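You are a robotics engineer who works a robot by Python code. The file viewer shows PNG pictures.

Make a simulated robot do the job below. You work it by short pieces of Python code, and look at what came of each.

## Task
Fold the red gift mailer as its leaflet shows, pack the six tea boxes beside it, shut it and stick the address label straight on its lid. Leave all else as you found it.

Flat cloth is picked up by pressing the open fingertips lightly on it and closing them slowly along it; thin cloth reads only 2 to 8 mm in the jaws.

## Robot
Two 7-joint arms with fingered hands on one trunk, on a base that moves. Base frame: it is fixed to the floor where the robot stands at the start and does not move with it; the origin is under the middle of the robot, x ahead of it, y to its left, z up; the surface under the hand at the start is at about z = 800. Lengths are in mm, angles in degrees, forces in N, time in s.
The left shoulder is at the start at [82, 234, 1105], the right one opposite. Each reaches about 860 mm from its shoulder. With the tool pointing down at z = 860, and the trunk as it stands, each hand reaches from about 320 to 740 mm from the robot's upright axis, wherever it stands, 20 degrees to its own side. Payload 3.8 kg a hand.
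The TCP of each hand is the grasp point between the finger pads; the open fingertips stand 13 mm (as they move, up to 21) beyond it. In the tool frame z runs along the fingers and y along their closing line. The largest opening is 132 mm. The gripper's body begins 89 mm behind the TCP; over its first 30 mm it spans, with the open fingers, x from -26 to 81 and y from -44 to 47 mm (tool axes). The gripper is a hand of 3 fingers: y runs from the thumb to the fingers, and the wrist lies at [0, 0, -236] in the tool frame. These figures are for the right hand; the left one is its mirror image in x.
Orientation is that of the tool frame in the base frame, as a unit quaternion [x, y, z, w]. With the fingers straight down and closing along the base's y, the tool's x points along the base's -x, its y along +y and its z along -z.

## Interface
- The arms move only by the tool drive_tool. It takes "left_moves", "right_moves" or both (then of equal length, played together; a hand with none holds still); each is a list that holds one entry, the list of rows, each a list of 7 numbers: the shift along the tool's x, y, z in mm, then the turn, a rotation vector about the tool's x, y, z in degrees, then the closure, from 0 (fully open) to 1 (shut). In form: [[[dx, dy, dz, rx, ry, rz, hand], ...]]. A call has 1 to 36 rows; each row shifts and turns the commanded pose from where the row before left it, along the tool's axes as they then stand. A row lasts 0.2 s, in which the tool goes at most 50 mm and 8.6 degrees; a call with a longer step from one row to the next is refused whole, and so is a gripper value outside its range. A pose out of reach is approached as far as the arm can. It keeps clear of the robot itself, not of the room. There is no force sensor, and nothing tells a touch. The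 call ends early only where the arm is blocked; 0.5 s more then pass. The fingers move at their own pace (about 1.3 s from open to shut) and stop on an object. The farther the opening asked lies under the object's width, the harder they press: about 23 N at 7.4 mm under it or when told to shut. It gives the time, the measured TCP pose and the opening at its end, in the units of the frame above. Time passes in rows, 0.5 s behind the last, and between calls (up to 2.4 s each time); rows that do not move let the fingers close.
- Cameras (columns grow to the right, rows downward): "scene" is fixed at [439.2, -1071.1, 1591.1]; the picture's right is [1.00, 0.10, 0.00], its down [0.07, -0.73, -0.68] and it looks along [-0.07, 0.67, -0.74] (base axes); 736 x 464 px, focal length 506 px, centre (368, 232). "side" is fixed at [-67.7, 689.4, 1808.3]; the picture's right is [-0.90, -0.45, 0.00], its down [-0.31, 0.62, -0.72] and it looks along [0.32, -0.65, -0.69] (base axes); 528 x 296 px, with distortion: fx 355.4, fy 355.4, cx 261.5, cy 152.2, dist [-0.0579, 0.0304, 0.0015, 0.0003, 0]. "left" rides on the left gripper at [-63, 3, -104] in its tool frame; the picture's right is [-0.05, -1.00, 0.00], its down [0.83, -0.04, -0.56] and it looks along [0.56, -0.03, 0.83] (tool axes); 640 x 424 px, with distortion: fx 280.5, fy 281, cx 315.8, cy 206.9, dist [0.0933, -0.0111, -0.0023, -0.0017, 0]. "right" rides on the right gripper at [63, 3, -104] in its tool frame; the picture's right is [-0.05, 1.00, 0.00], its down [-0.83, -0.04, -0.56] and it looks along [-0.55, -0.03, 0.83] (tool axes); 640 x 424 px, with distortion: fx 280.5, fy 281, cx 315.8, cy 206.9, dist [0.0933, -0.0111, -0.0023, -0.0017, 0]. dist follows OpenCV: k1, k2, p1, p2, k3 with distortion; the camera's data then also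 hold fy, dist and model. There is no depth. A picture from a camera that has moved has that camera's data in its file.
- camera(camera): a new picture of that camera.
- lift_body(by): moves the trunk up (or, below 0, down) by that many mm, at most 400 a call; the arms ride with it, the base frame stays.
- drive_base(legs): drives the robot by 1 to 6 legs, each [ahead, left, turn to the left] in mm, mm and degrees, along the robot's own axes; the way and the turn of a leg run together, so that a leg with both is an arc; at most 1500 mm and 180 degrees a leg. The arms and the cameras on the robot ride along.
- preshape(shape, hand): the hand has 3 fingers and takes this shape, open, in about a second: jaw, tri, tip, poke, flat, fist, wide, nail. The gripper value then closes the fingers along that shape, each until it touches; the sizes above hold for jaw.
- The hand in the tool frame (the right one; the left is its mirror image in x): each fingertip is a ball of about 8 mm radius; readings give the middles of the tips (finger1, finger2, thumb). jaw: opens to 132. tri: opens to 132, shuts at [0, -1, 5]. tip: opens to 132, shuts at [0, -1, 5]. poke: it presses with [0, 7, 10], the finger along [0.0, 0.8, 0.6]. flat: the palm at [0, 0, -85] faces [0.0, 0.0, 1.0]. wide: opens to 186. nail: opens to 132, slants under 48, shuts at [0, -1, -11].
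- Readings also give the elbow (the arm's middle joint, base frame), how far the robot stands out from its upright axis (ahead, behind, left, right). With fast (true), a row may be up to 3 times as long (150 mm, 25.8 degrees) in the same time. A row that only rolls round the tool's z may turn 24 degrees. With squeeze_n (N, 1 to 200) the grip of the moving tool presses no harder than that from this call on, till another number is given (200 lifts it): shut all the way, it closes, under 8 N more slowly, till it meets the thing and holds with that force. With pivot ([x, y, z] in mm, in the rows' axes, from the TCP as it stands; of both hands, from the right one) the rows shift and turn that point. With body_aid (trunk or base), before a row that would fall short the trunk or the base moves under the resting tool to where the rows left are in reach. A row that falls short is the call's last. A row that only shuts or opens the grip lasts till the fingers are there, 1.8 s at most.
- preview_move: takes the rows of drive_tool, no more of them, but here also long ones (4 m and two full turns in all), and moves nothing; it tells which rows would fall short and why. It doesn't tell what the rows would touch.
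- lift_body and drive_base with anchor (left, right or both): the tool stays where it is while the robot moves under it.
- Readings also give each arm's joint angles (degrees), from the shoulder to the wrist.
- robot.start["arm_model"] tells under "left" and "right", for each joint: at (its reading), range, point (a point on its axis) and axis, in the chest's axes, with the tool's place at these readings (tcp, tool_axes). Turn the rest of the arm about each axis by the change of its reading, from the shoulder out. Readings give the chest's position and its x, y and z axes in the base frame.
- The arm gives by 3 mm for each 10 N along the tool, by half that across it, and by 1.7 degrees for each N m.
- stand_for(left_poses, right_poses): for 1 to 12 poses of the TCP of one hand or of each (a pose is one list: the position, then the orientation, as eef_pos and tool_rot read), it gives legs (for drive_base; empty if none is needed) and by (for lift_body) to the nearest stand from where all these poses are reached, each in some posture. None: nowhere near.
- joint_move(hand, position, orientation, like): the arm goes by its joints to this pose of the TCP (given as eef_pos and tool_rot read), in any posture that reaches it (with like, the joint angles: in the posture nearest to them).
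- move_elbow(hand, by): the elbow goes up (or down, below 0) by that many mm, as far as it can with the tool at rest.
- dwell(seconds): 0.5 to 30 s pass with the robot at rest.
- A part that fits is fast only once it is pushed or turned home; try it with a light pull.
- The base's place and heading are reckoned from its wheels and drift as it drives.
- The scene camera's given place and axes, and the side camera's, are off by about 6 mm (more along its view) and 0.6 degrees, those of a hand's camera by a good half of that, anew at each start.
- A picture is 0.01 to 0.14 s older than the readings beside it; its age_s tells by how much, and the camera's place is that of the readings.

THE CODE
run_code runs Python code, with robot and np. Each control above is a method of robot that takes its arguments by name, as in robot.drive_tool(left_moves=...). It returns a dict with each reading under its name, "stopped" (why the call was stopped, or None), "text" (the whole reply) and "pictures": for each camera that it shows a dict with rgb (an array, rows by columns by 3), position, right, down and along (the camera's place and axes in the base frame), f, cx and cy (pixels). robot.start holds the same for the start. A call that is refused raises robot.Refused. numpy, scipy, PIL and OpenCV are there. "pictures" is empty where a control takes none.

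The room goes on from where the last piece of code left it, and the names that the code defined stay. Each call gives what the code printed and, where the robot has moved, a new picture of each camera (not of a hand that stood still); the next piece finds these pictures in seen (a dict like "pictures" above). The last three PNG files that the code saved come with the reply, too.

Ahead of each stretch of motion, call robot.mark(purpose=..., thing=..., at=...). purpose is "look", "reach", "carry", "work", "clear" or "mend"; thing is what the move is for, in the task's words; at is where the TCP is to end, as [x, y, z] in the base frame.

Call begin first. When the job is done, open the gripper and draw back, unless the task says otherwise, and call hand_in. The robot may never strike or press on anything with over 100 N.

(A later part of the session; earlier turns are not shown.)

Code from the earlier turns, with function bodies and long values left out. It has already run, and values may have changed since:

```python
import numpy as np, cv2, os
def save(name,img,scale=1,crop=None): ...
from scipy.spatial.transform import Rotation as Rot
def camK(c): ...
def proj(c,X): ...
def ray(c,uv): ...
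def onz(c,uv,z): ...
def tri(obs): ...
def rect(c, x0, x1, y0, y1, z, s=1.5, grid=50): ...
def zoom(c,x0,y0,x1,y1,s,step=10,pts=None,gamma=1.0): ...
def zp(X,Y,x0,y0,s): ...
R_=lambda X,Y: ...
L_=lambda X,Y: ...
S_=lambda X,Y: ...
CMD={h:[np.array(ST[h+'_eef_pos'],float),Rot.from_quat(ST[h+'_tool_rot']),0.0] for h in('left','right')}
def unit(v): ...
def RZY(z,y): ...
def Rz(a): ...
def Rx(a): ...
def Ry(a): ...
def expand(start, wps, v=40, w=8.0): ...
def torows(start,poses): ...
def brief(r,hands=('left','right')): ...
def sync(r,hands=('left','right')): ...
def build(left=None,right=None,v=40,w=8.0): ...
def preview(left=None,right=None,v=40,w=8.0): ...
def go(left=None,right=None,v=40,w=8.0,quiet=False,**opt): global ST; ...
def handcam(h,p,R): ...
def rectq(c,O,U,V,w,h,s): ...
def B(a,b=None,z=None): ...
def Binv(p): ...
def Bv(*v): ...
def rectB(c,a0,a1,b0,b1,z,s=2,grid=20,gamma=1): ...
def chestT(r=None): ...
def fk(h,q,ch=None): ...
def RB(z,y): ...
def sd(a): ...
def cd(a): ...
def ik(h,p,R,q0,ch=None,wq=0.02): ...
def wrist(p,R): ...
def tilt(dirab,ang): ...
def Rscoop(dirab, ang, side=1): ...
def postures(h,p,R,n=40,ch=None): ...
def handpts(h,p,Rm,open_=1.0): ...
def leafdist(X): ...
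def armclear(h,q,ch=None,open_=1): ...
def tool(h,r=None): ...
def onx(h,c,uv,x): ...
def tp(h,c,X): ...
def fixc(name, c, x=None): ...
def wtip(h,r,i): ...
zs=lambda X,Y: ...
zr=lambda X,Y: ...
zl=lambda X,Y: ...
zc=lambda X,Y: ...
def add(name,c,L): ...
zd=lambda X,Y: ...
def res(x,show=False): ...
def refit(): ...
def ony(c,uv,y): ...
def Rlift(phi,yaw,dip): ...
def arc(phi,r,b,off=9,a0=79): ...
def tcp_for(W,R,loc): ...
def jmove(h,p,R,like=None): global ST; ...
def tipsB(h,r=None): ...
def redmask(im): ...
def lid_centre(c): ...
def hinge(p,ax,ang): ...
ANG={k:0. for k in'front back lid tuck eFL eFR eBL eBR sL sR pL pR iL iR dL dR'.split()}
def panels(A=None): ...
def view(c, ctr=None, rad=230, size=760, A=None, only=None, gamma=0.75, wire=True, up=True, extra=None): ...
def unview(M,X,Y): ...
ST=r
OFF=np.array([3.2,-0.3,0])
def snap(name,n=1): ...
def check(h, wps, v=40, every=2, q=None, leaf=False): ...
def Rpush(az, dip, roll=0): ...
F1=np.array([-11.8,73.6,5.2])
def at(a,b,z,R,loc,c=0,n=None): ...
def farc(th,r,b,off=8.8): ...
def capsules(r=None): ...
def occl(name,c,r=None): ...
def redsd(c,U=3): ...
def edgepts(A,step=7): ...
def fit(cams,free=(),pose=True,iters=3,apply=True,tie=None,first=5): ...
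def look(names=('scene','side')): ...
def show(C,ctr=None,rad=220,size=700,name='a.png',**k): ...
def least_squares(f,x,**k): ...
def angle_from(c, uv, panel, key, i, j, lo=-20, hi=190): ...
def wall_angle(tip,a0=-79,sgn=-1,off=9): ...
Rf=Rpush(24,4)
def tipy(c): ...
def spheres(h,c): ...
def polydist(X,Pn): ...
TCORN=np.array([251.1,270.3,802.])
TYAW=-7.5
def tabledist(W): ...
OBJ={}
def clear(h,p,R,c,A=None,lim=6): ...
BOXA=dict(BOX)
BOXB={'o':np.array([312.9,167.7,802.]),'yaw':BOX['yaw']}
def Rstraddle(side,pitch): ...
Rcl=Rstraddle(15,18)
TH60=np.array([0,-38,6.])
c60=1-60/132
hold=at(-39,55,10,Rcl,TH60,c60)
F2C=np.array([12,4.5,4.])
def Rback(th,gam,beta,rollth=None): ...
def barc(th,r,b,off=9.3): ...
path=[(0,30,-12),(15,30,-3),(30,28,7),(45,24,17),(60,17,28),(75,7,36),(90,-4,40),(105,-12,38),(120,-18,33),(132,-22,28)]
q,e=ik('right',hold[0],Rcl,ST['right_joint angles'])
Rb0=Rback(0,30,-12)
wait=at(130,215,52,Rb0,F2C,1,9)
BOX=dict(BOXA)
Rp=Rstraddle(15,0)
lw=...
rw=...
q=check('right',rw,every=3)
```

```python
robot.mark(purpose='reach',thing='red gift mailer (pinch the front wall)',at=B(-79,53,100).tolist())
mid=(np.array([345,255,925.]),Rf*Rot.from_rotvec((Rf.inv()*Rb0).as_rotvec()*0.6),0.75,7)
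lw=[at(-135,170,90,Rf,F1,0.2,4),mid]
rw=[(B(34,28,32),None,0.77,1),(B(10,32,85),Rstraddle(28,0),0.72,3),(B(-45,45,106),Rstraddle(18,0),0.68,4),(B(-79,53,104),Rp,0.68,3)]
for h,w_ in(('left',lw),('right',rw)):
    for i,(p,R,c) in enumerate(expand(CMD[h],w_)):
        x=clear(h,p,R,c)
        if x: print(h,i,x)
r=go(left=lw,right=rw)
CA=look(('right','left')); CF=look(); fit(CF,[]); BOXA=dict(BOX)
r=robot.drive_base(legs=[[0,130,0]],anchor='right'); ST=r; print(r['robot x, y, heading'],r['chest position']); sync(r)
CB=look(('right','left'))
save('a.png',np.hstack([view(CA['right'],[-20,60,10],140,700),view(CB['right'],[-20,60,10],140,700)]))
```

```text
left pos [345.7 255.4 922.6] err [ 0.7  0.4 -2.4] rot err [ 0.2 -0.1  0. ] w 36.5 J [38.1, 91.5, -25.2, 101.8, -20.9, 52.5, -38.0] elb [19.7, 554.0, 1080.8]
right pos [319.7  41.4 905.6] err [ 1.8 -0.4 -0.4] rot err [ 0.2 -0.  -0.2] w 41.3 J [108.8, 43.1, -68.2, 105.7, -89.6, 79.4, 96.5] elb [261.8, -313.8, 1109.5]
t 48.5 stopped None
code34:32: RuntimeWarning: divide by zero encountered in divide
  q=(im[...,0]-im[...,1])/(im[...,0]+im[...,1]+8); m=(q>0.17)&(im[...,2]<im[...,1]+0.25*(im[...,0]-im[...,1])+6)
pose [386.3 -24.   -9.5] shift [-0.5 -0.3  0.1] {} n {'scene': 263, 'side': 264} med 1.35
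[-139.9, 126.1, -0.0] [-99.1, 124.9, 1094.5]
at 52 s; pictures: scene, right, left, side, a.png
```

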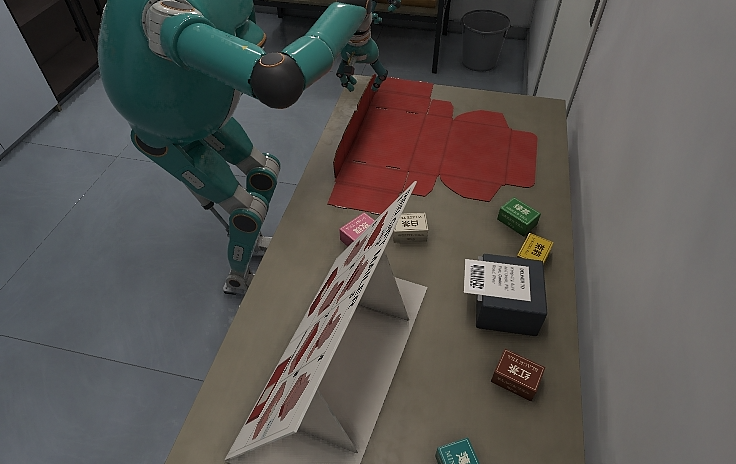

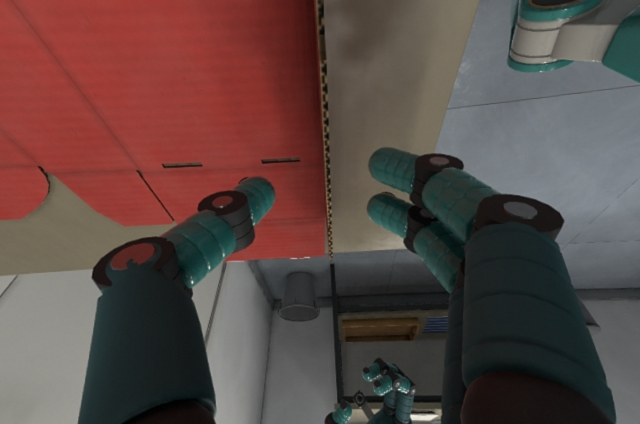

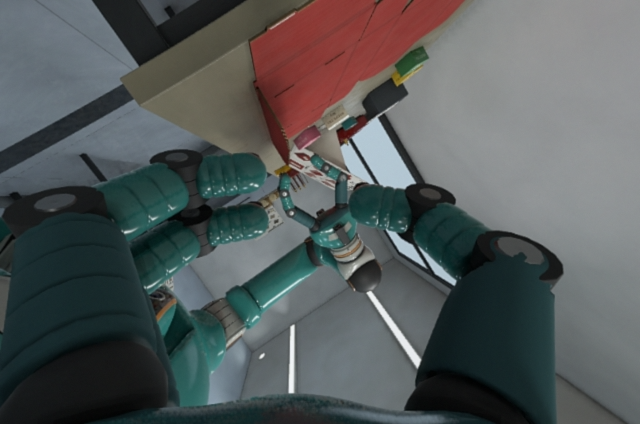

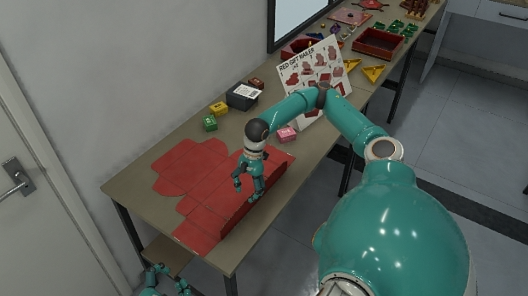

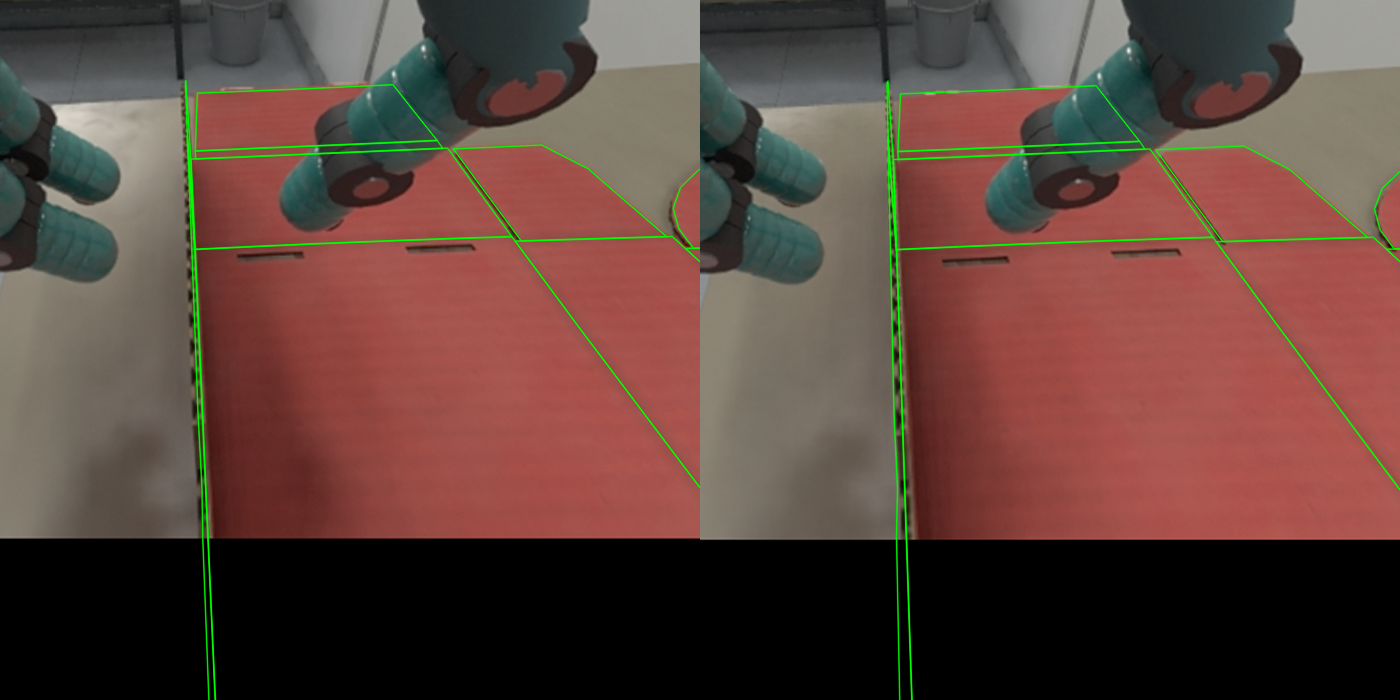

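```python
dO=np.array([0.3,-3.1,0]); OFF=OFF+dO; BOXA={'o':BOXA['o']+dO,'yaw':BOXA['yaw']}; BOXB={'o':BOXB['o']+dO,'yaw':BOXA['yaw']}
BOX=dict(BOXB); Rb0=Rback(0,30,-12); wait=at(135,215,52,Rb0,F2C,1,6); BOX=dict(BOXA)
robot.mark(purpose='reach',thing='red gift mailer (pinch the front wall)',at=B(-79.5,55,42).tolist())
r=go(left=[wait],right=[(B(-79.5,55,70),Rp,0.7,2),(B(-79.5,55,42),Rp,0.8,2),(None,None,1,3)],squeeze_n=12)
r=go(right=[(None,None,1,1)])
print(r['right_fingertips'],tipsB('right'),r['left_fingertips'])
```

```text
left pos [486.1 362.8 846.7] err [ 0.  -1.1  1.1] rot err [ 0.1 -0.2 -0.2] w 0.1 J [78.5, 59.7, -51.5, 49.9, -40.8, 79.2, -3.8] elb [180.7, 566.0, 1014.6]
right pos [318.2  40.3 842.3] err [ 0.8  0.  -1.7] rot err [ 0.2 -0.  -0.1] w 0.4 J [95.0, 62.6, -67.9, 117.4, -92.7, 73.1, 85.7] elb [208.0, -301.7, 1080.5]
t 54.9 stopped None
right pos [318.2  40.3 842.3] err [ 0.8  0.  -1.7] rot err [ 0.2 -0.  -0.1] w 0.4 J [95.0, 62.6, -67.9, 117.4, -92.7, 73.1, 85.7] elb [208.0, -301.7, 1080.5]
t 55.2 stopped None
[[12.4, 6.3, 5.2], [-11.8, 7.8, 4.9], [0.0, -8.1, 3.7]] [[-85.   44.6  32. ]
 [-86.4  67.9  38.7]
 [-70.6  56.1  36.7]] [[-11.8, 3.2, -12.3], [12.2, 2.1, -11.6], [1.0, -4.6, -13.3]]
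at 55 s; pictures: scene, right, left, side
```

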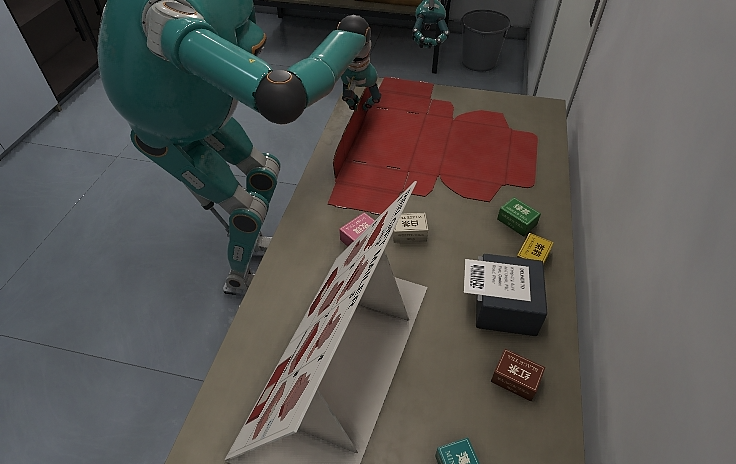

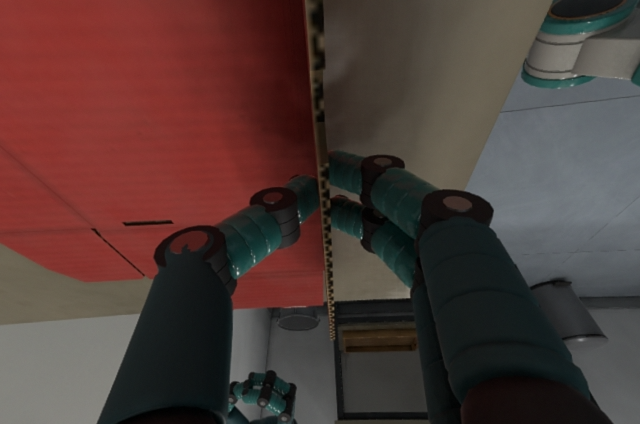

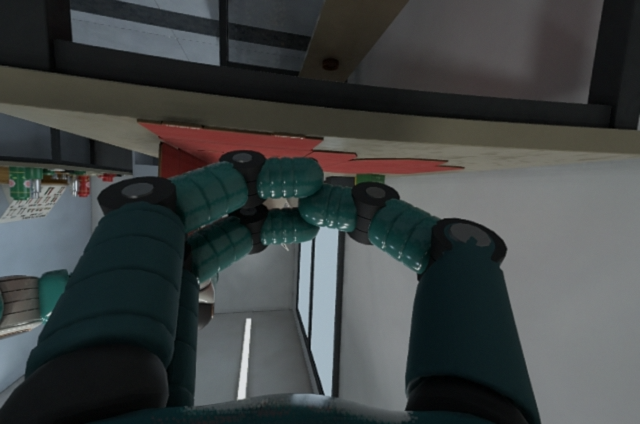

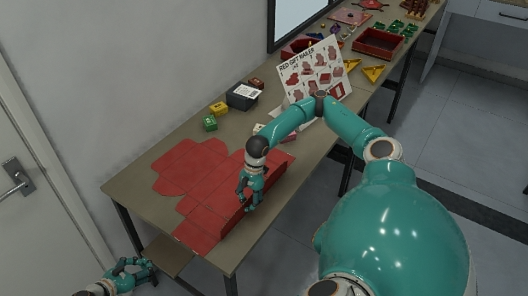

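```python
D=BOXB['o']-BOXA['o']
for t in np.linspace(0,1,9):
    BOX={'o':BOXA['o']+D*t,'yaw':BOXA['yaw']}; x=clear('left',*CMD['left'][:2],1,lim=15)
    if x: print(t,x)
p0=CMD['right'][0].copy()
robot.mark(purpose='carry',thing='red gift mailer (to the table corner)',at=(p0+D).tolist())
r=robot.preshape(shape='jaw',hand='left'); CMD['left'][2]=0
r=go(right=[(p0+D*0.06+[0,0,1],None,1,1),(p0+D*0.2+[0,0,1.5],None,1,1),(p0+D*0.82+[0,0,1.5],None,1,4),(p0+D*0.95+[0,0,1.5],None,1,1),(p0+D+[0,0,1.5],None,1,1)],left=[(None,None,1,7)])
BOX=dict(BOXB); C=look(); fit(C,[]); print(BOX,BOXB)
print('table corner in box frame',Binv(TCORN+OFF).round(1))
show({'side':C['side'],'left':snap('left',2)},[60,110,0],200,700)
```

```text
left pos [486.1 362.8 846.7] err [ 0.  -1.1  1.1] rot err [ 0.1 -0.2 -0.2] w 44.9 J [78.5, 59.8, -51.5, 50.0, -40.8, 79.2, -3.7] elb [183.0, 565.9, 1014.2]
right pos [244.7 232.4 845.4] err [ 0.8  0.4 -0.1] rot err [ 0.1  0.1 -0.2] w 0.4 J [105.2, 30.3, -72.5, 110.4, -101.6, 78.1, 112.7] elb [267.5, -124.8, 1063.3]
t 58.2 stopped None
pose [312.8 159.1 -12.9] shift [-0.4 -5.5 -3.4] {} n {'scene': 249, 'side': 228} med 1.16
{'o': array([312.79138743, 159.13784252, 802.        ]), 'yaw': np.float64(-12.897022136966816)} {'o': array([313.2, 164.6, 802. ]), 'yaw': np.float64(-9.543924862240734)}
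table corner in box frame [-80.8  92.1   0. ]
at 60 s; pictures: scene, right, left, side, a.png
```

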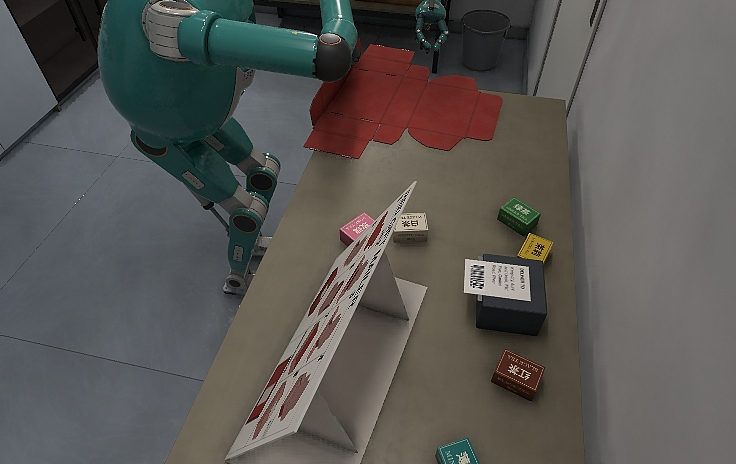

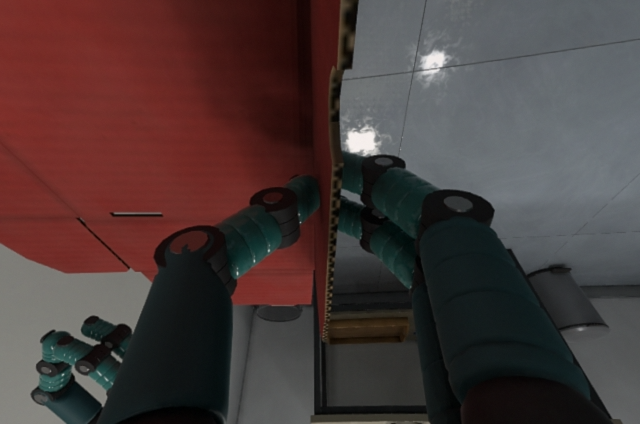

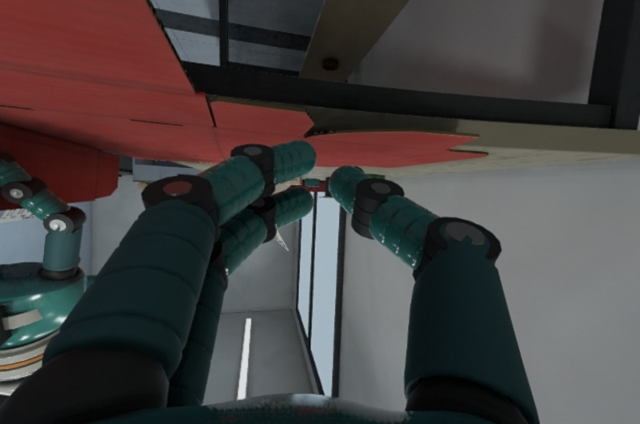

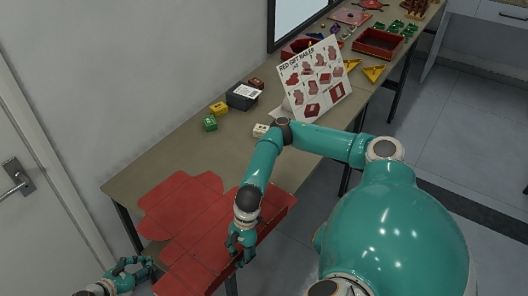

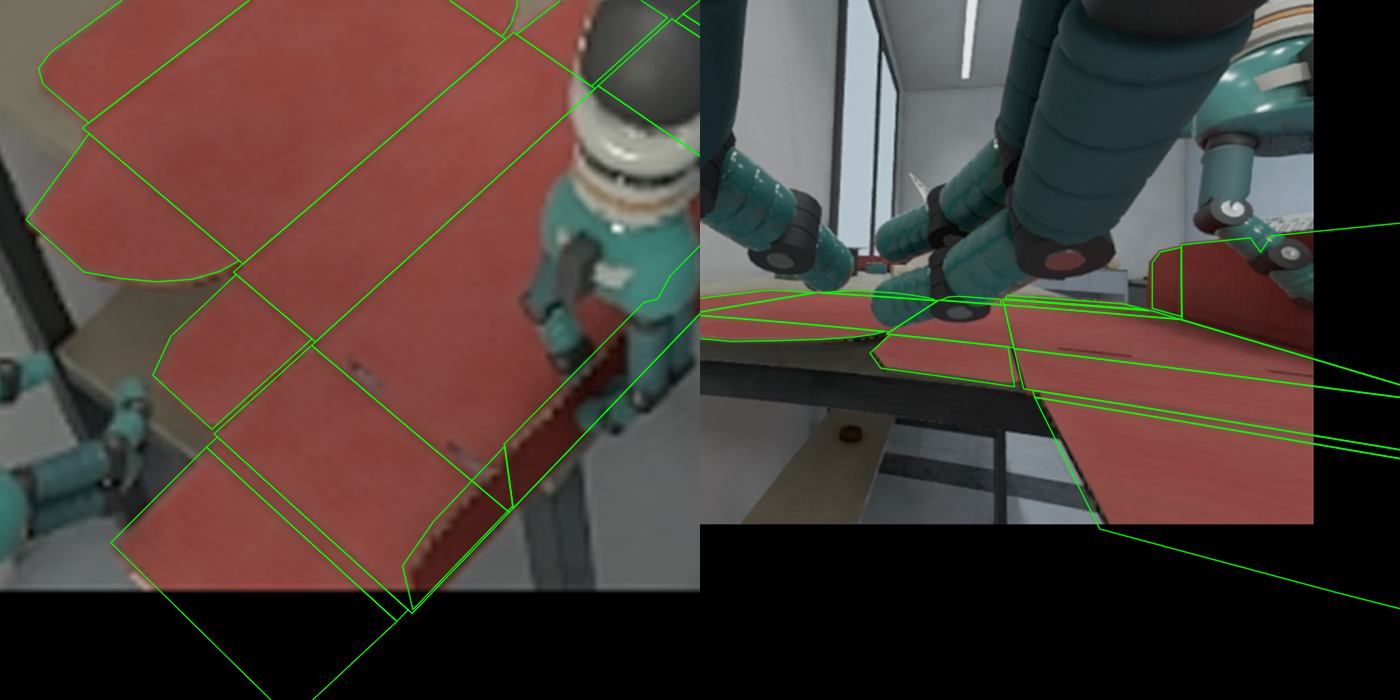

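```python
p1=CMD['right'][0]+Bv(0,11,0)
BOXC={'o':B(0,11,0),'yaw':BOX['yaw']}; BOX=dict(BOXC)
Rcl=Rstraddle(15,18); Rb0=Rback(0,30,-12)
rw=[(p1,None,1,2),(None,None,1,1),(B(-79,50,42),Rstraddle(15,3),c60,3),at(-39,48,18,Rcl,TH60,c60,4)]
lw=[(None,None,1,3),at(144,212,20,Rb0,F2C,1,3),at(146,208,-13,Rb0,F2C,1,4)]
for h,w_ in(('left',lw),('right',rw[2:])):
    for i,(p,R,c) in enumerate(expand(CMD[h],w_)):
        x=clear(h,p,R,c)
        if x: print(h,i,x)
robot.mark(purpose='reach',thing='red gift mailer (back wall)',at=lw[-1][0].tolist())
r=go(left=lw,right=rw,squeeze_n=20)
C=look(); fit(C,[]); print('table corner in box frame',Binv(TCORN+OFF).round(1))
print(r['right_fingertips'],tipsB('right'),r['left_fingertips'],tipsB('left'))
for b in(190,170,150,130,112): print(b,clear('left',*at(146,b,-10,Rb0,F2C,1)[:3],{'eBL':36},10))
```

```text
left pos [506.2 351.7 805.1] err [-2.4  2.3 24.5] rot err [-0.2 -0.2 -0.3] w 0.1 J [88.4, 41.3, -55.7, 11.7, -43.6, 94.0, -20.1] elb [236.8, 464.6, 1006.1]
right pos [250.7 234.7 828.1] err [ 0.1  2.4 14.3] rot err [ 1.6  7.3 -0.3] w 58.4 J [107.6, 27.3, -78.5, 113.9, -113.7, 80.3, 123.5] elb [271.2, -104.4, 1071.7]
t 61.6 stopped None
pose [319.1 164.3 -13. ] shift [ 3.9 -5.6 -0.1] {} n {'scene': 245, 'side': 171} med 1.34
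table corner in box frame [-86.   85.5   0. ]
[[12.2, 37.1, 5.7], [-12.1, 37.8, 4.8], [0.0, -39.2, 3.7]] [[-117.4   43.    10.8]
 [-119.4   66.3   17.7]
 [ -43.3   54.1   29.8]] [[-12.0, 1.0, 3.1], [11.6, 0.8, 2.8], [-0.7, -2.6, 1.1]] [[138.5 227.8  -8.9]
 [140.9 216.5  11.8]
 [142.8 224.7   2. ]]
190 {}
170 {}
150 {}
130 {'back': 'f2tip 6', 'eBL': 'f2p 3', 'dL': 'f2tip 8'}
112 {'back': 'f2d -6', 'lid': 'f2d 3', 'eBL': 'f2p -7', 'dL': 'thm -1', 'table': 'f2tip -5'}
at 62 s; pictures: scene, right, left, side
```

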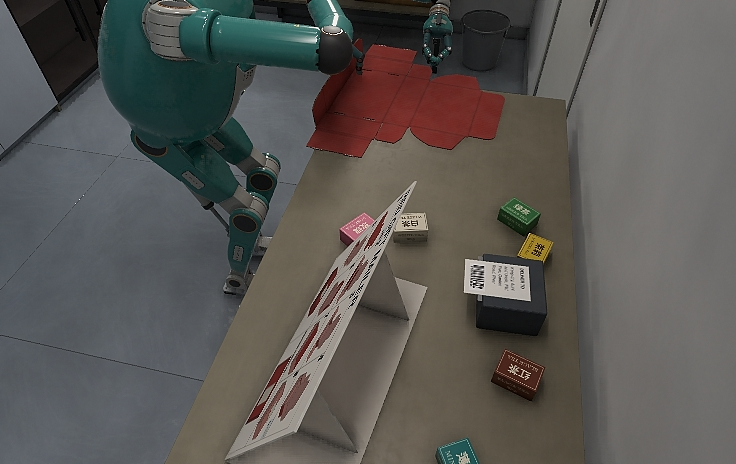

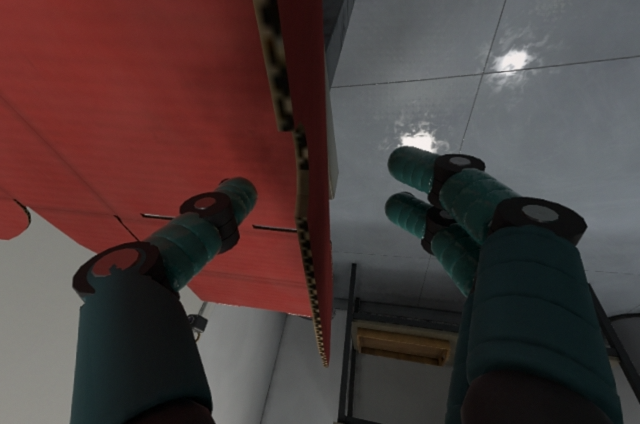

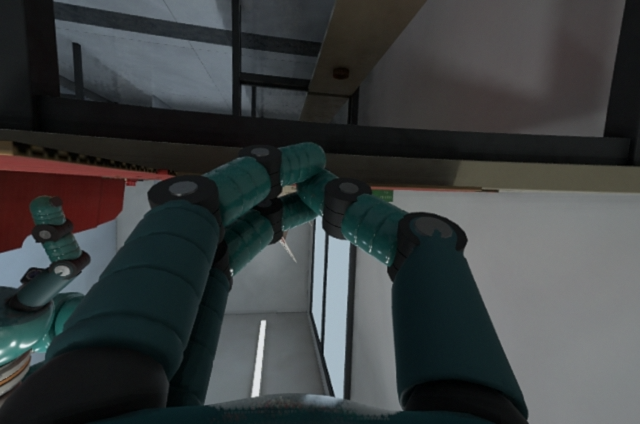

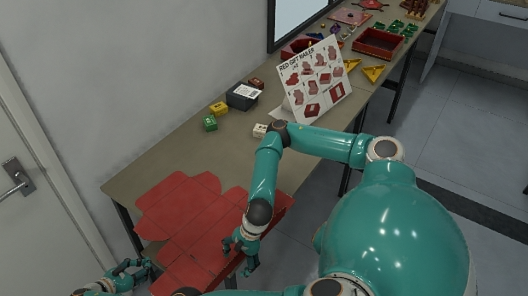

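```python
print(r['text'][:400]); sync(r)
def go(left=None,right=None,v=40,w=8.0,quiet=False,**opt):
    global ST
    ps,n=build(left,right,v,w)
    for i in range(0,n,36):
        kw={h+'_moves':[torows(CMD[h],ps[h][i:i+36])] for h in ps}
        r=robot.drive_tool(**kw,**opt); ST=r
        for h in ps: CMD[h]=list(ps[h][i:i+36][-1])
        if r['stopped'] or 'short' in r['text']:
            print('STOPPED',[l for l in r['text'].split('\n') if 'short' in l or 'stop' in l or 'block' in l]); brief(r,ps.keys()); sync(r,ps.keys()); r['bad']=True; return r
    if not quiet: brief(r,ps.keys())
    r['bad']=False
    return r
F2C=np.array([12,1.5,3.])
lw=[at(146,212,5,Rback(0,42,-12),F2C,1,2),at(146,206,-13,Rback(0,50,-12),F2C,1,2),at(146,180,-12,Rback(0,41,-12),F2C,1,2),at(145,150,-11,Rback(0,32,-12),F2C,1,2),at(143,119,-10,Rback(0,28,-12),F2C,1,2)]
path=[(8,28,-7,118),(17,28,-2,114),(30,27,7,112),(45,23,17,112),(60,16,28,112),(75,7,36,111),(90,-4,40,110),(103,-12,38,110),(115,-17,34,110),(125,-21,30,110),(133,-22,28,110)]
lw2=[at(*barc(th,62,b),Rback(th,g,be,min(th,100)),F2C,1,2) for th,g,be,b in path]
q=check('left',lw+lw2,every=3)
for w_ in lw: print(clear('left',*w_[:3],{'eBL':50},8))
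```

```text
clock: 61.6
left_eef_pos: [506.2, 351.7, 805.1]
left_tool_rot: [-0.605, 0.619, -0.352, -0.357]
left_width: 0.1
left_shape: jaw
left_fingertips: [[-12.0, 1.0, 3.1], [11.6, 0.8, 2.8], [-0.7, -2.6, 1.1]]
left_joint angles: [88.4, 41.3, -55.7, 11.7, -43.6, 94.0, -20.1]
left_elbow: [236.8, 464.6, 1006.1]
left hand out of reach, approached as far as the arm can: row 8 (row 8: the arm is stretched; short
0 [ 86  48 -57  28 -46  86 -12] err 0.0 elb [ 224  500 1009] wr [512 541 941] 
3 [ 88  52 -64  43 -56  76   0] err 0.0 elb [ 220  515 1024] wr [512 495 965] 
6 [ 83  49 -57  42 -48  76  -5] err 0.0 elb [213 510 995] wr [503 492 923] 
9 [ 78  47 -54  47 -43  72  -6] err 0.0 elb [205 508 972] wr [491 465 894] 
12 [ 79  46 -51  46 -44  75 -20] err 0.0 elb [207 505 973] wr [495 464 904] 
15 [ 80  46 -49  46 -46  78 -37] err 0.0 elb [212 502 980] wr [503 459 925] 
18 [ 82  46 -48  47 -49  81 -52] err 0.0 elb [216 501 989] wr [508 456 946] 
21 [ 84  47 -48  49 -52  85 -65] err 0.0 elb [ 221  500 1002] wr [514 445 975] 
24 [ 85  50 -48  58 -57  87 -77] err 0.0 elb [ 218  514 1014] wr [ 504  427 1010] 
27 [ 82  53 -46  67 -58  86 -87] err 0.0 elb [ 205  533 1011] wr [ 484  426 1019] 
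30 [ 77  57 -44  74 -57  81 -86] err 0.0 elb [ 185  556 1001] wr [ 460  439 1007] 
33 [ 72  60 -41  80 -56  76 -86] err 0.0 elb [165 576 993] wr [436 450 995] 
{}
{}
{}
{}
{'back': 'f2d -2', 'lid': 'f2tip 8', 'eBL': 'f2d -2', 'dL': 'thm 6', 'sL': 'f1p 5', 'pL': 'f1p 8', 'table': 'f2tip 1'}
at 62 s; pictures: none, as the robot has not moved
```

```python
Rcl=Rstraddle(15,18); TH60=np.array([0,-39,4.])
rw=[at(-39,48,16,Rcl,TH60,c60,2),at(-39,48,0.5,Rcl,TH60,c60,3)]
lw=[at(146,214,3,Rback(0,42,-12),F2C,1,2),at(146,209,-13,Rback(0,49,-12),F2C,1,2),at(146,180,-12,Rback(0,41,-12),F2C,1,1),at(145,150,-11,Rback(0,32,-12),F2C,1,2),at(143,120,-10,Rback(0,28,-12),F2C,1,2)]
lw2=[at(*barc(th,62,b),Rback(th,g,be,min(th,100)),F2C,1,2) for th,g,be,b in path]
robot.mark(purpose='work',thing='red gift mailer (fold the back wall up)',at=lw2[-1][0].tolist())
r=go(left=lw+lw2[:4],right=rw)
print(r['right_fingertips'],tipsB('right'),tipsB('left'))
ANG['back']=48; ANG['eBL']=25; C=look(); fit(C,['back','lid'])
show(C,[110,40,60],230,700)
```

```text
left pos [482.5 249.1 834.1] err [ 1.3  0.5 -1.7] rot err [0.4 0.2 1. ] w 0.1 J [82.3, 46.8, -50.1, 47.3, -47.1, 79.8, -52.1] elb [216.4, 502.0, 991.2]
right pos [253.4 227.4 806.1] err [-1. -0. 12.] rot err [-0.1 -2.5 -0.3] w 60.2 J [107.2, 24.7, -84.4, 117.3, -126.0, 84.3, 130.0] elb [267.0, -93.0, 1061.1]
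t 65.7 stopped None
[[12.2, 37.1, 5.7], [-12.1, 37.8, 4.8], [-0.1, -39.8, 4.2]] [[-110.    36.7  -17.1]
 [-113.1   59.9  -10.4]
 [ -39.6   47.6   14.2]] [[148.4 121.7  23.1]
 [131.8 110.8  37. ]
 [142.5 118.   32.9]]
pose [324.3 157.3 -17.4] shift [ 5.1 -7.  -4.4] {'back': (np.float64(34.4), np.float64(0.9)), 'lid': (np.float64(-4.0), np.float64(1.2))} n {'scene': 228, 'side': 164} med 2.06
at 66 s; pictures: scene, right, left, side, a.png
```

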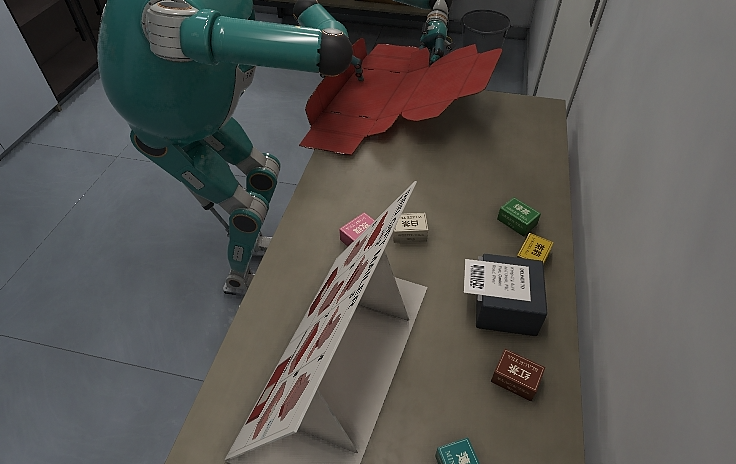

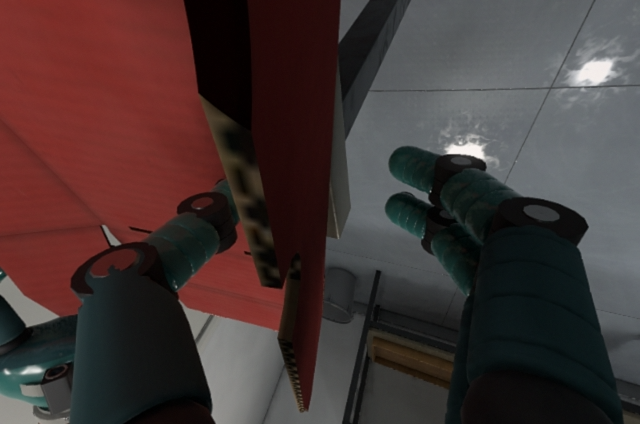

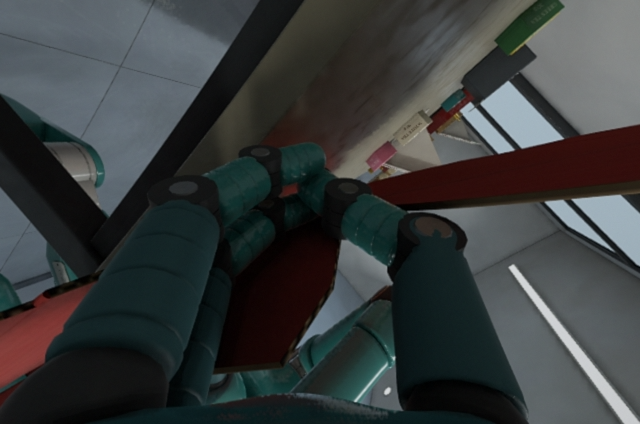

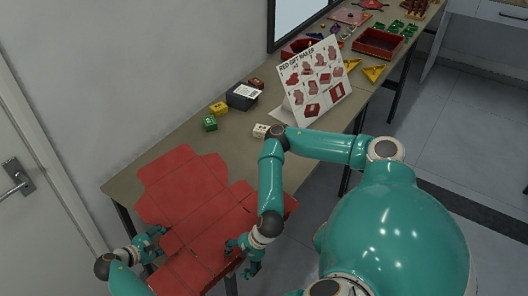

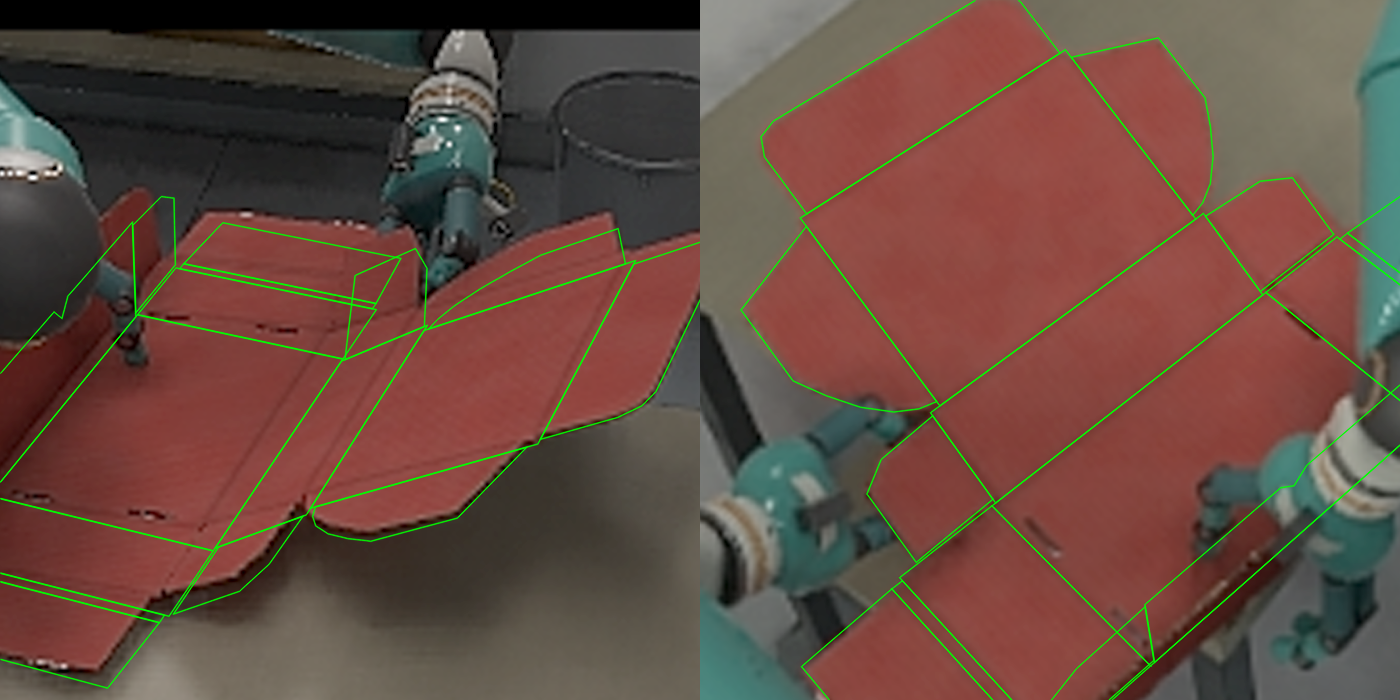

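```python
_pan=panels; ANG.update(pitch=0.,roll=0.,dz=0.)
def panels(A=None):
    out=_pan(A); A={**ANG,**(A or {})}
    if A['pitch'] or A['roll'] or A['dz']:
        R=(Ry(-A['pitch'])*Rx(A['roll'])).as_matrix(); c=np.array([-79,0,0.])
        out={k:(v-c)@R.T+c+[0,0,A['dz']] for k,v in out.items()}
    return out
import warnings; warnings.filterwarnings('ignore')
ANG.update(pitch=6,back=28,lid=0)
for i in range(2): fit(C,['back','lid','pitch','roll','dz'])
print('corner',Binv(TCORN+OFF).round(1),tipsB('right'),tipsB('left'))
C['right']=snap('right',2)
show({k:C[k] for k in('scene','right')},[30,30,40],200,700)
```

```text
pose [313.8 157.9 -16.1] shift [-10.5   0.6   1.2] {'back': (np.float64(18.3), np.float64(1.6)), 'lid': (np.float64(1.8), np.float64(1.5)), 'pitch': (np.float64(7.4), np.float64(0.6)), 'roll': (np.float64(1.9), np.float64(0.1)), 'dz': (np.float64(0.3), np.float64(1.1))} n {'scene': 209, 'side': 158} med 1.16
pose [313.8 157.9 -16.1] shift [0.1 0.  0. ] {'back': (np.float64(18.5), np.float64(1.5)), 'lid': (np.float64(1.7), np.float64(1.5)), 'pitch': (np.float64(7.4), np.float64(0.5)), 'roll': (np.float64(1.9), np.float64(0.1)), 'dz': (np.float64(0.2), np.float64(1.1))} n {'scene': 208, 'side': 159} med 1.18
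corner [-87.1  88.3   0. ] [[-108.5   38.3  -17.1]
 [-112.8   61.3  -10.4]
 [ -38.7   53.    14.2]] [[144.9 137.1  23.1]
 [129.  125.4  37. ]
 [139.2 133.1  32.9]]
at 66 s; pictures: a.png
```

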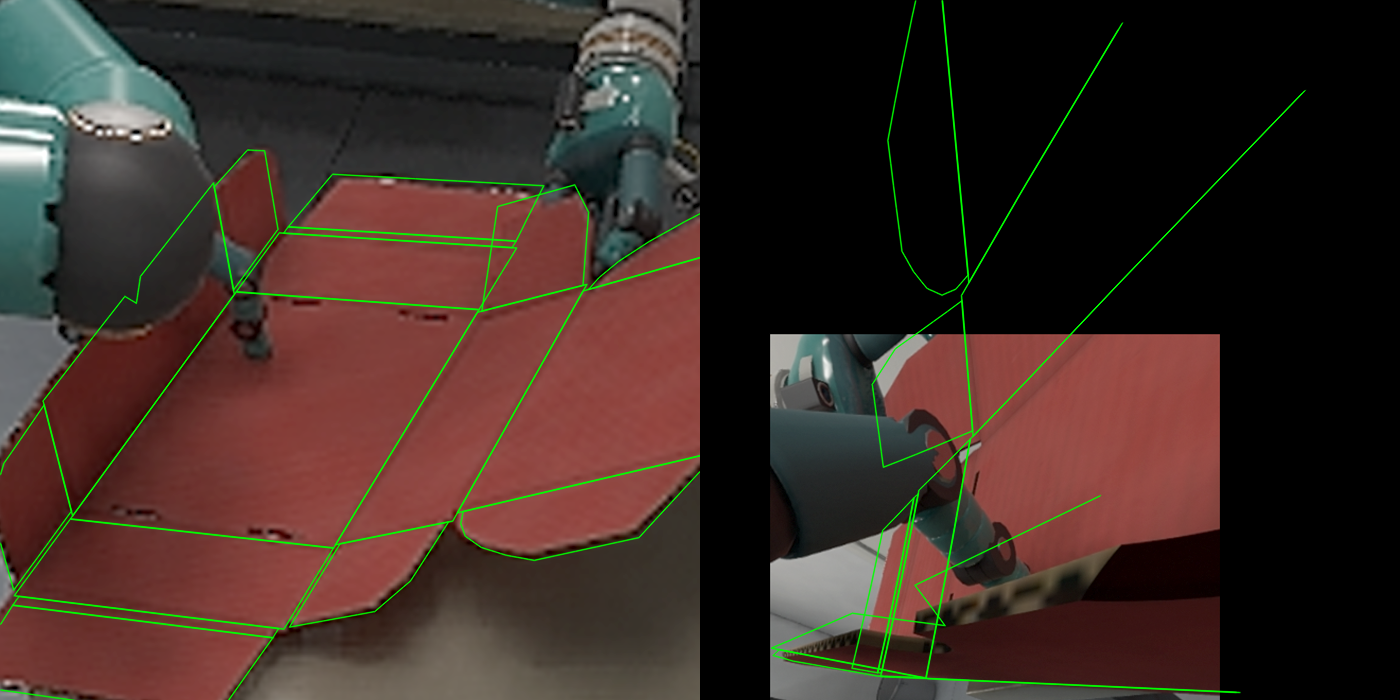

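```python
ANG.update(pitch=0,roll=0,dz=0)
path=[(52,20,22,122),(62,15,28,118),(75,7,36,113),(90,-4,40,110)]
lw2=[at(*barc(th,61,b),Rback(th,g,be,min(th,100)),F2C,1,2) for th,g,be,b in path]
q=check('left',lw2,every=4)
r=go(left=lw2,right=[(CMD['right'][0]-[0,0,2.5],None,None,1)])
print(tipsB('right'),tipsB('left'))
ANG.update(back=88,eBL=10,lid=0,pitch=0.01); C=look()
for i in range(2): fit(C,['back','lid','pitch'])
print('corner',Binv(TCORN+OFF).round(1),tipsB('right'),tipsB('left'))
show(C,[50,20,110],240,700)
```

```text
0 [ 84  45 -50  44 -48  84 -58] err 0.0 elb [223 491 996] wr [516 451 952] 
4 [ 87  45 -51  48 -53  88 -73] err 0.0 elb [ 229  489 1012] wr [521 426 988] 
7 [ 88  49 -51  58 -57  88 -84] err 0.0 elb [ 225  504 1021] wr [ 507  405 1018] 
left pos [445.2 236.2 865.3] err [ 4.1 -0.1 -1.2] rot err [ 0.  -0.3  0.8] w 0.1 J [87.4, 48.9, -50.6, 58.1, -57.7, 87.5, -83.5] elb [225.6, 505.9, 1019.2]
right pos [254.9 225.6 803.8] err [ 0.5 -1.8 12.2] rot err [-0.2 -2.5 -0.6] w 58.1 J [107.0, 24.7, -84.6, 117.2, -126.3, 84.4, 130.1] elb [269.8, -91.4, 1059.8]
t 67.9 stopped None
[[-106.6   37.2  -19.4]
 [-110.8   60.2  -12.8]
 [ -38.5   51.7   10.6]] [[116.3 109.5  60.1]
 [ 92.7 110.7  59.6]
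 [104.3 109.3  63.9]]
pose [302.6 152.5 -24.3] shift [-11.2  -5.3  -8.2] {'back': (np.float64(92.8), np.float64(3.2)), 'lid': (np.float64(-5.0), np.float64(4.3)), 'pitch': (np.float64(0.7), np.float64(0.2))} n {'scene': 178, 'side': 107} med 0.85
pose [302.6 152.6 -24.3] shift [0. 0. 0.] {'back': (np.float64(93.2), np.float64(3.0)), 'lid': (np.float64(-5.5), np.float64(4.1)), 'pitch': (np.float64(0.7), np.float64(0.2))} n {'scene': 177, 'side': 105} med 0.85
corner [-90.8  84.5   0. ] [[-102.8   31.1  -19.4]
 [-110.2   53.3  -12.8]
 [ -37.4   55.1   10.6]] [[107.6 134.4  60.1]
 [ 84.1 132.1  59.6]
 [ 95.8 132.5  63.9]]
at 68 s; pictures: scene, right, left, side, a.png
```

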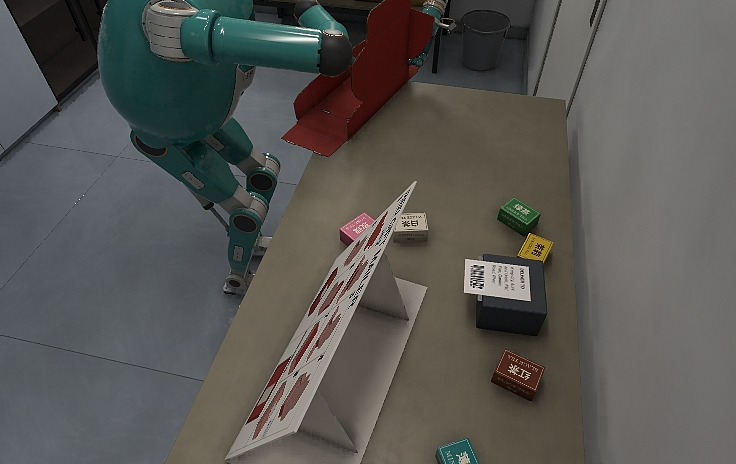

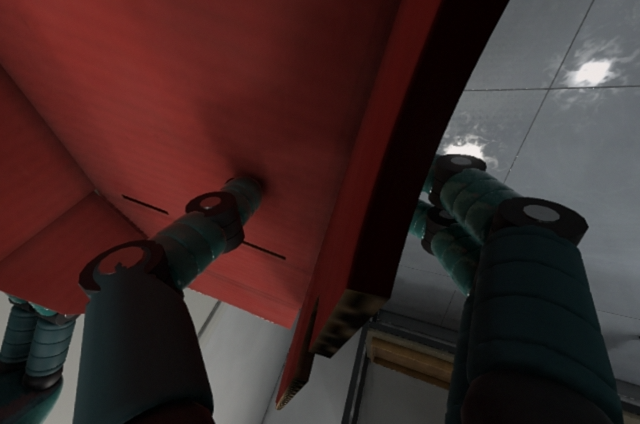

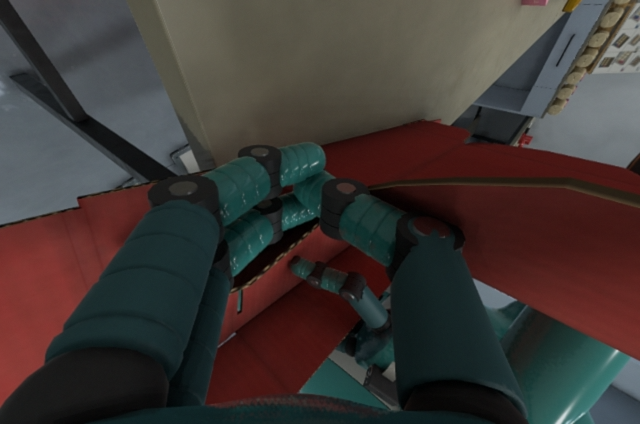

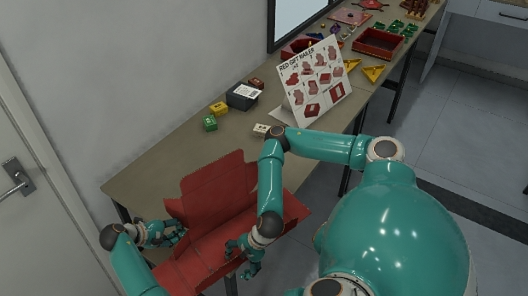

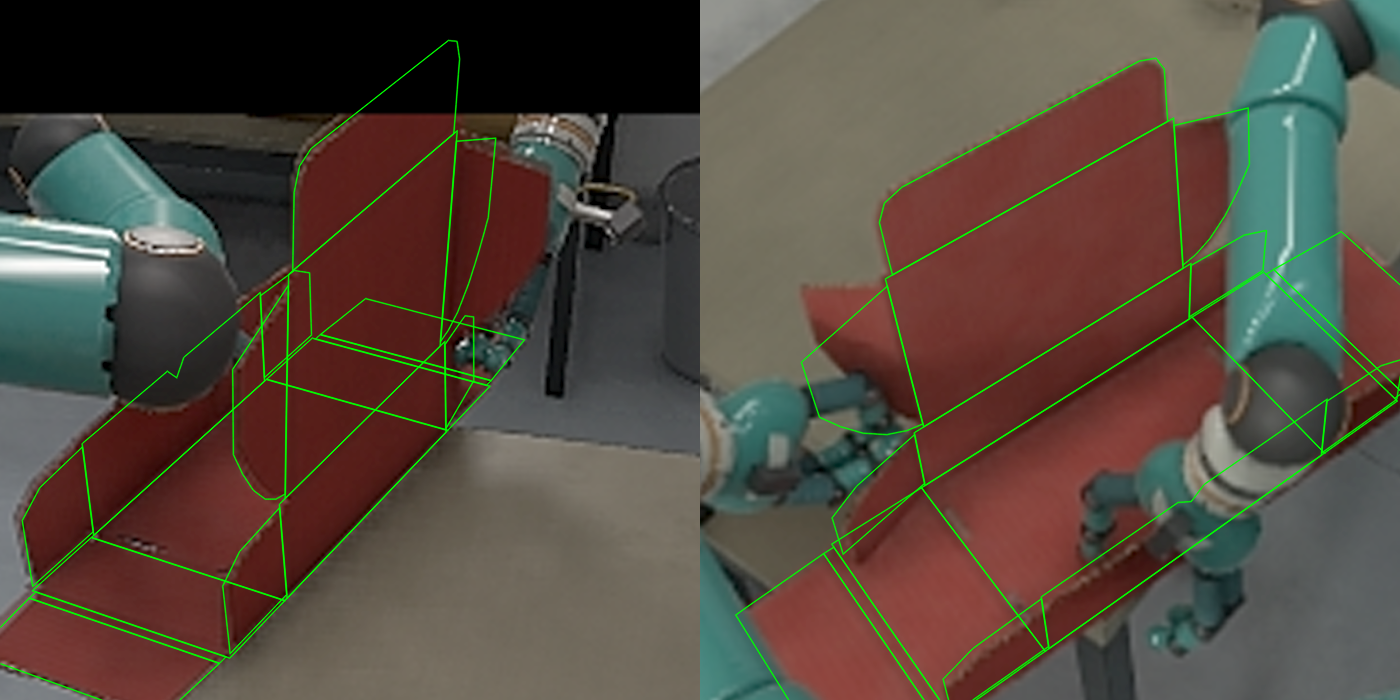

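```python
ANG.update(pitch=0,dL=-35,eBL=22,back=92,lid=-3)
for i in range(2): fit(C,['dL','back','lid'])
p,R=tool('left'); print(clear('left',p,R,1,lim=12)); print(clear('right',*tool('right'),c60,lim=12))
S,N=spheres('left',1); X=Binv(R.apply(S[:,:3])+p)
for i in(0,4,8,13,14,18,22,27,28,32,36,41): print(N[i],X[i].round())
print(Binv(wrist(p,R)).round())
save('a.png',np.hstack([view(C['side'],[90,140,80],110,700),view(snap('left',2),[85,140,80],70,700,gamma=0.6)]))
```

```text
pose [301.8 153.6 -24.4] shift [-0.9  1.1 -0.1] {'dL': (np.float64(-54.3), np.float64(0.8)), 'back': (np.float64(88.6), np.float64(1.3)), 'lid': (np.float64(0.7), np.float64(1.7))} n {'scene': 178, 'side': 117} med 0.91
pose [301.8 153.6 -24.4] shift [-0. -0. -0.] {'dL': (np.float64(-54.3), np.float64(0.8)), 'back': (np.float64(88.6), np.float64(1.3)), 'lid': (np.float64(0.7), np.float64(1.7))} n {'scene': 178, 'side': 118} med 0.92
{'back': 'f2tip 4', 'eBL': 'f2tip -1', 'dL': 'thm -0'}
{'base': 'thtip 0', 'front': 'cam -7', 'table': 'thtip 2'}
f1tip [108. 135.  56.]
f1m [106. 160.  61.]
f1p [102. 193.  67.]
f1p [101. 223.  97.]
f2tip [ 84. 132.  57.]
f2m [ 82. 158.  62.]
f2p [ 79. 191.  68.]
f2p [ 77. 220.  98.]
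thtip [ 97. 128.  64.]
thm [ 97. 137.  88.]
thp [ 97. 149. 120.]
thp [ 94. 183. 143.]
[ 83. 315. 215.]
at 68 s; pictures: a.png
```

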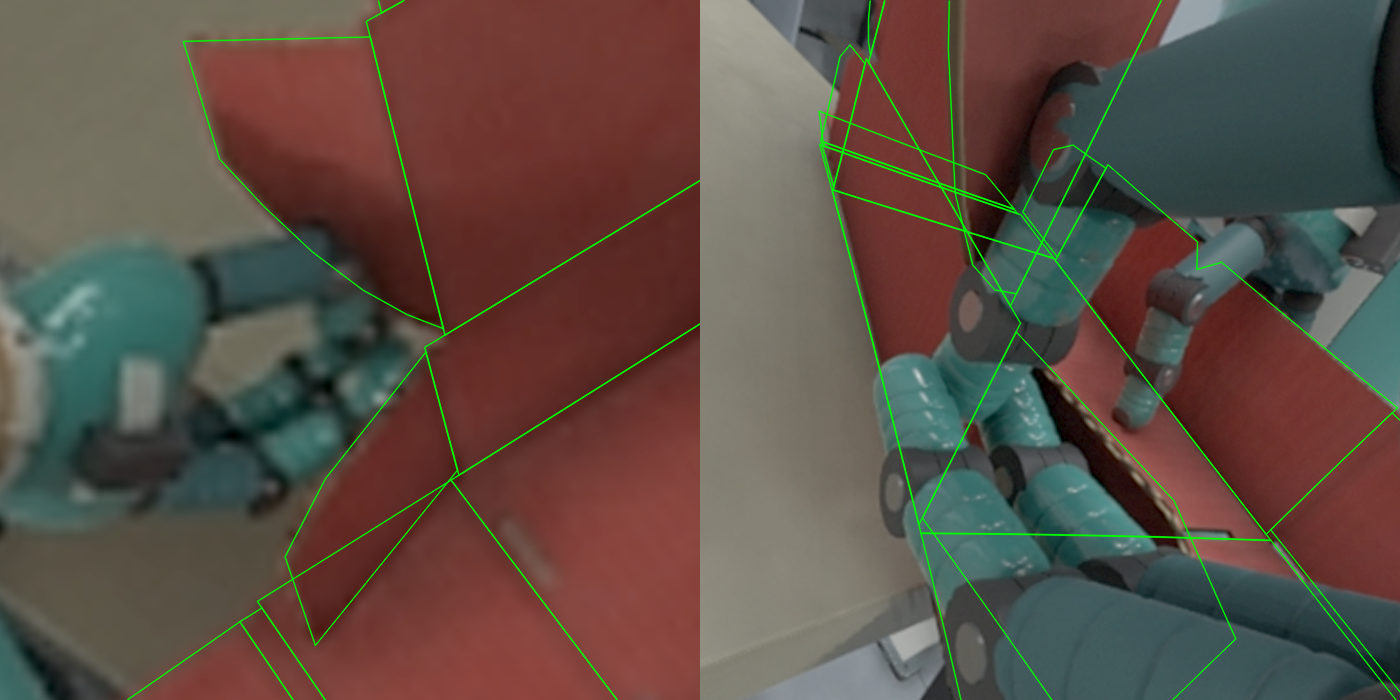

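```python
ANG.update(lid=0)
F2C=np.array([12,1.5,3.])
lw=[at(*barc(76,60,134),Rback(76,14,34,76),F2C,1,2),at(*barc(63,60,138),Rback(63,23,25,63),F2C,1,2),at(*barc(50,60,150),Rback(52,30,16,52),F2C,1,2),at(112,190,45,Rback(52,32,16,52),F2C,1,2),at(92,232,70,Rback(52,32,16,52),F2C,1,2)]
q=check('left',lw,every=2)
for w_,th in zip(lw,(76,63,57,57,57)): print(clear('left',*w_[:3],{'back':th,'dL':-33,'eBL':20},6))
```

```text
0 [ 88  47 -50  55 -56  88 -83] err 0.0 elb [ 227  497 1017] wr [ 513  410 1009] 
2 [ 87  45 -50  48 -54  86 -77] err 0.0 elb [ 229  488 1009] wr [520 423 987] 
4 [ 85  45 -49  46 -51  83 -68] err 0.0 elb [ 226  489 1000] wr [519 438 966] 
6 [ 84  47 -49  44 -50  83 -64] err 0.0 elb [ 221  499 1000] wr [516 466 962] 
8 [ 85  50 -48  41 -49  87 -66] err 0.0 elb [ 217  514 1012] wr [514 509 978] 
9 [ 86  51 -48  39 -49  90 -67] err 0.0 elb [ 217  520 1020] wr [514 533 990] 
{'eBL': 'f2tip 5', 'dL': 'thm -5'}
{'eBL': 'f2p 3', 'dL': 'thd 4'}
{'eBL': 'f2p 6'}
{}
{}
at 68 s; pictures: none, as the robot has not moved
```

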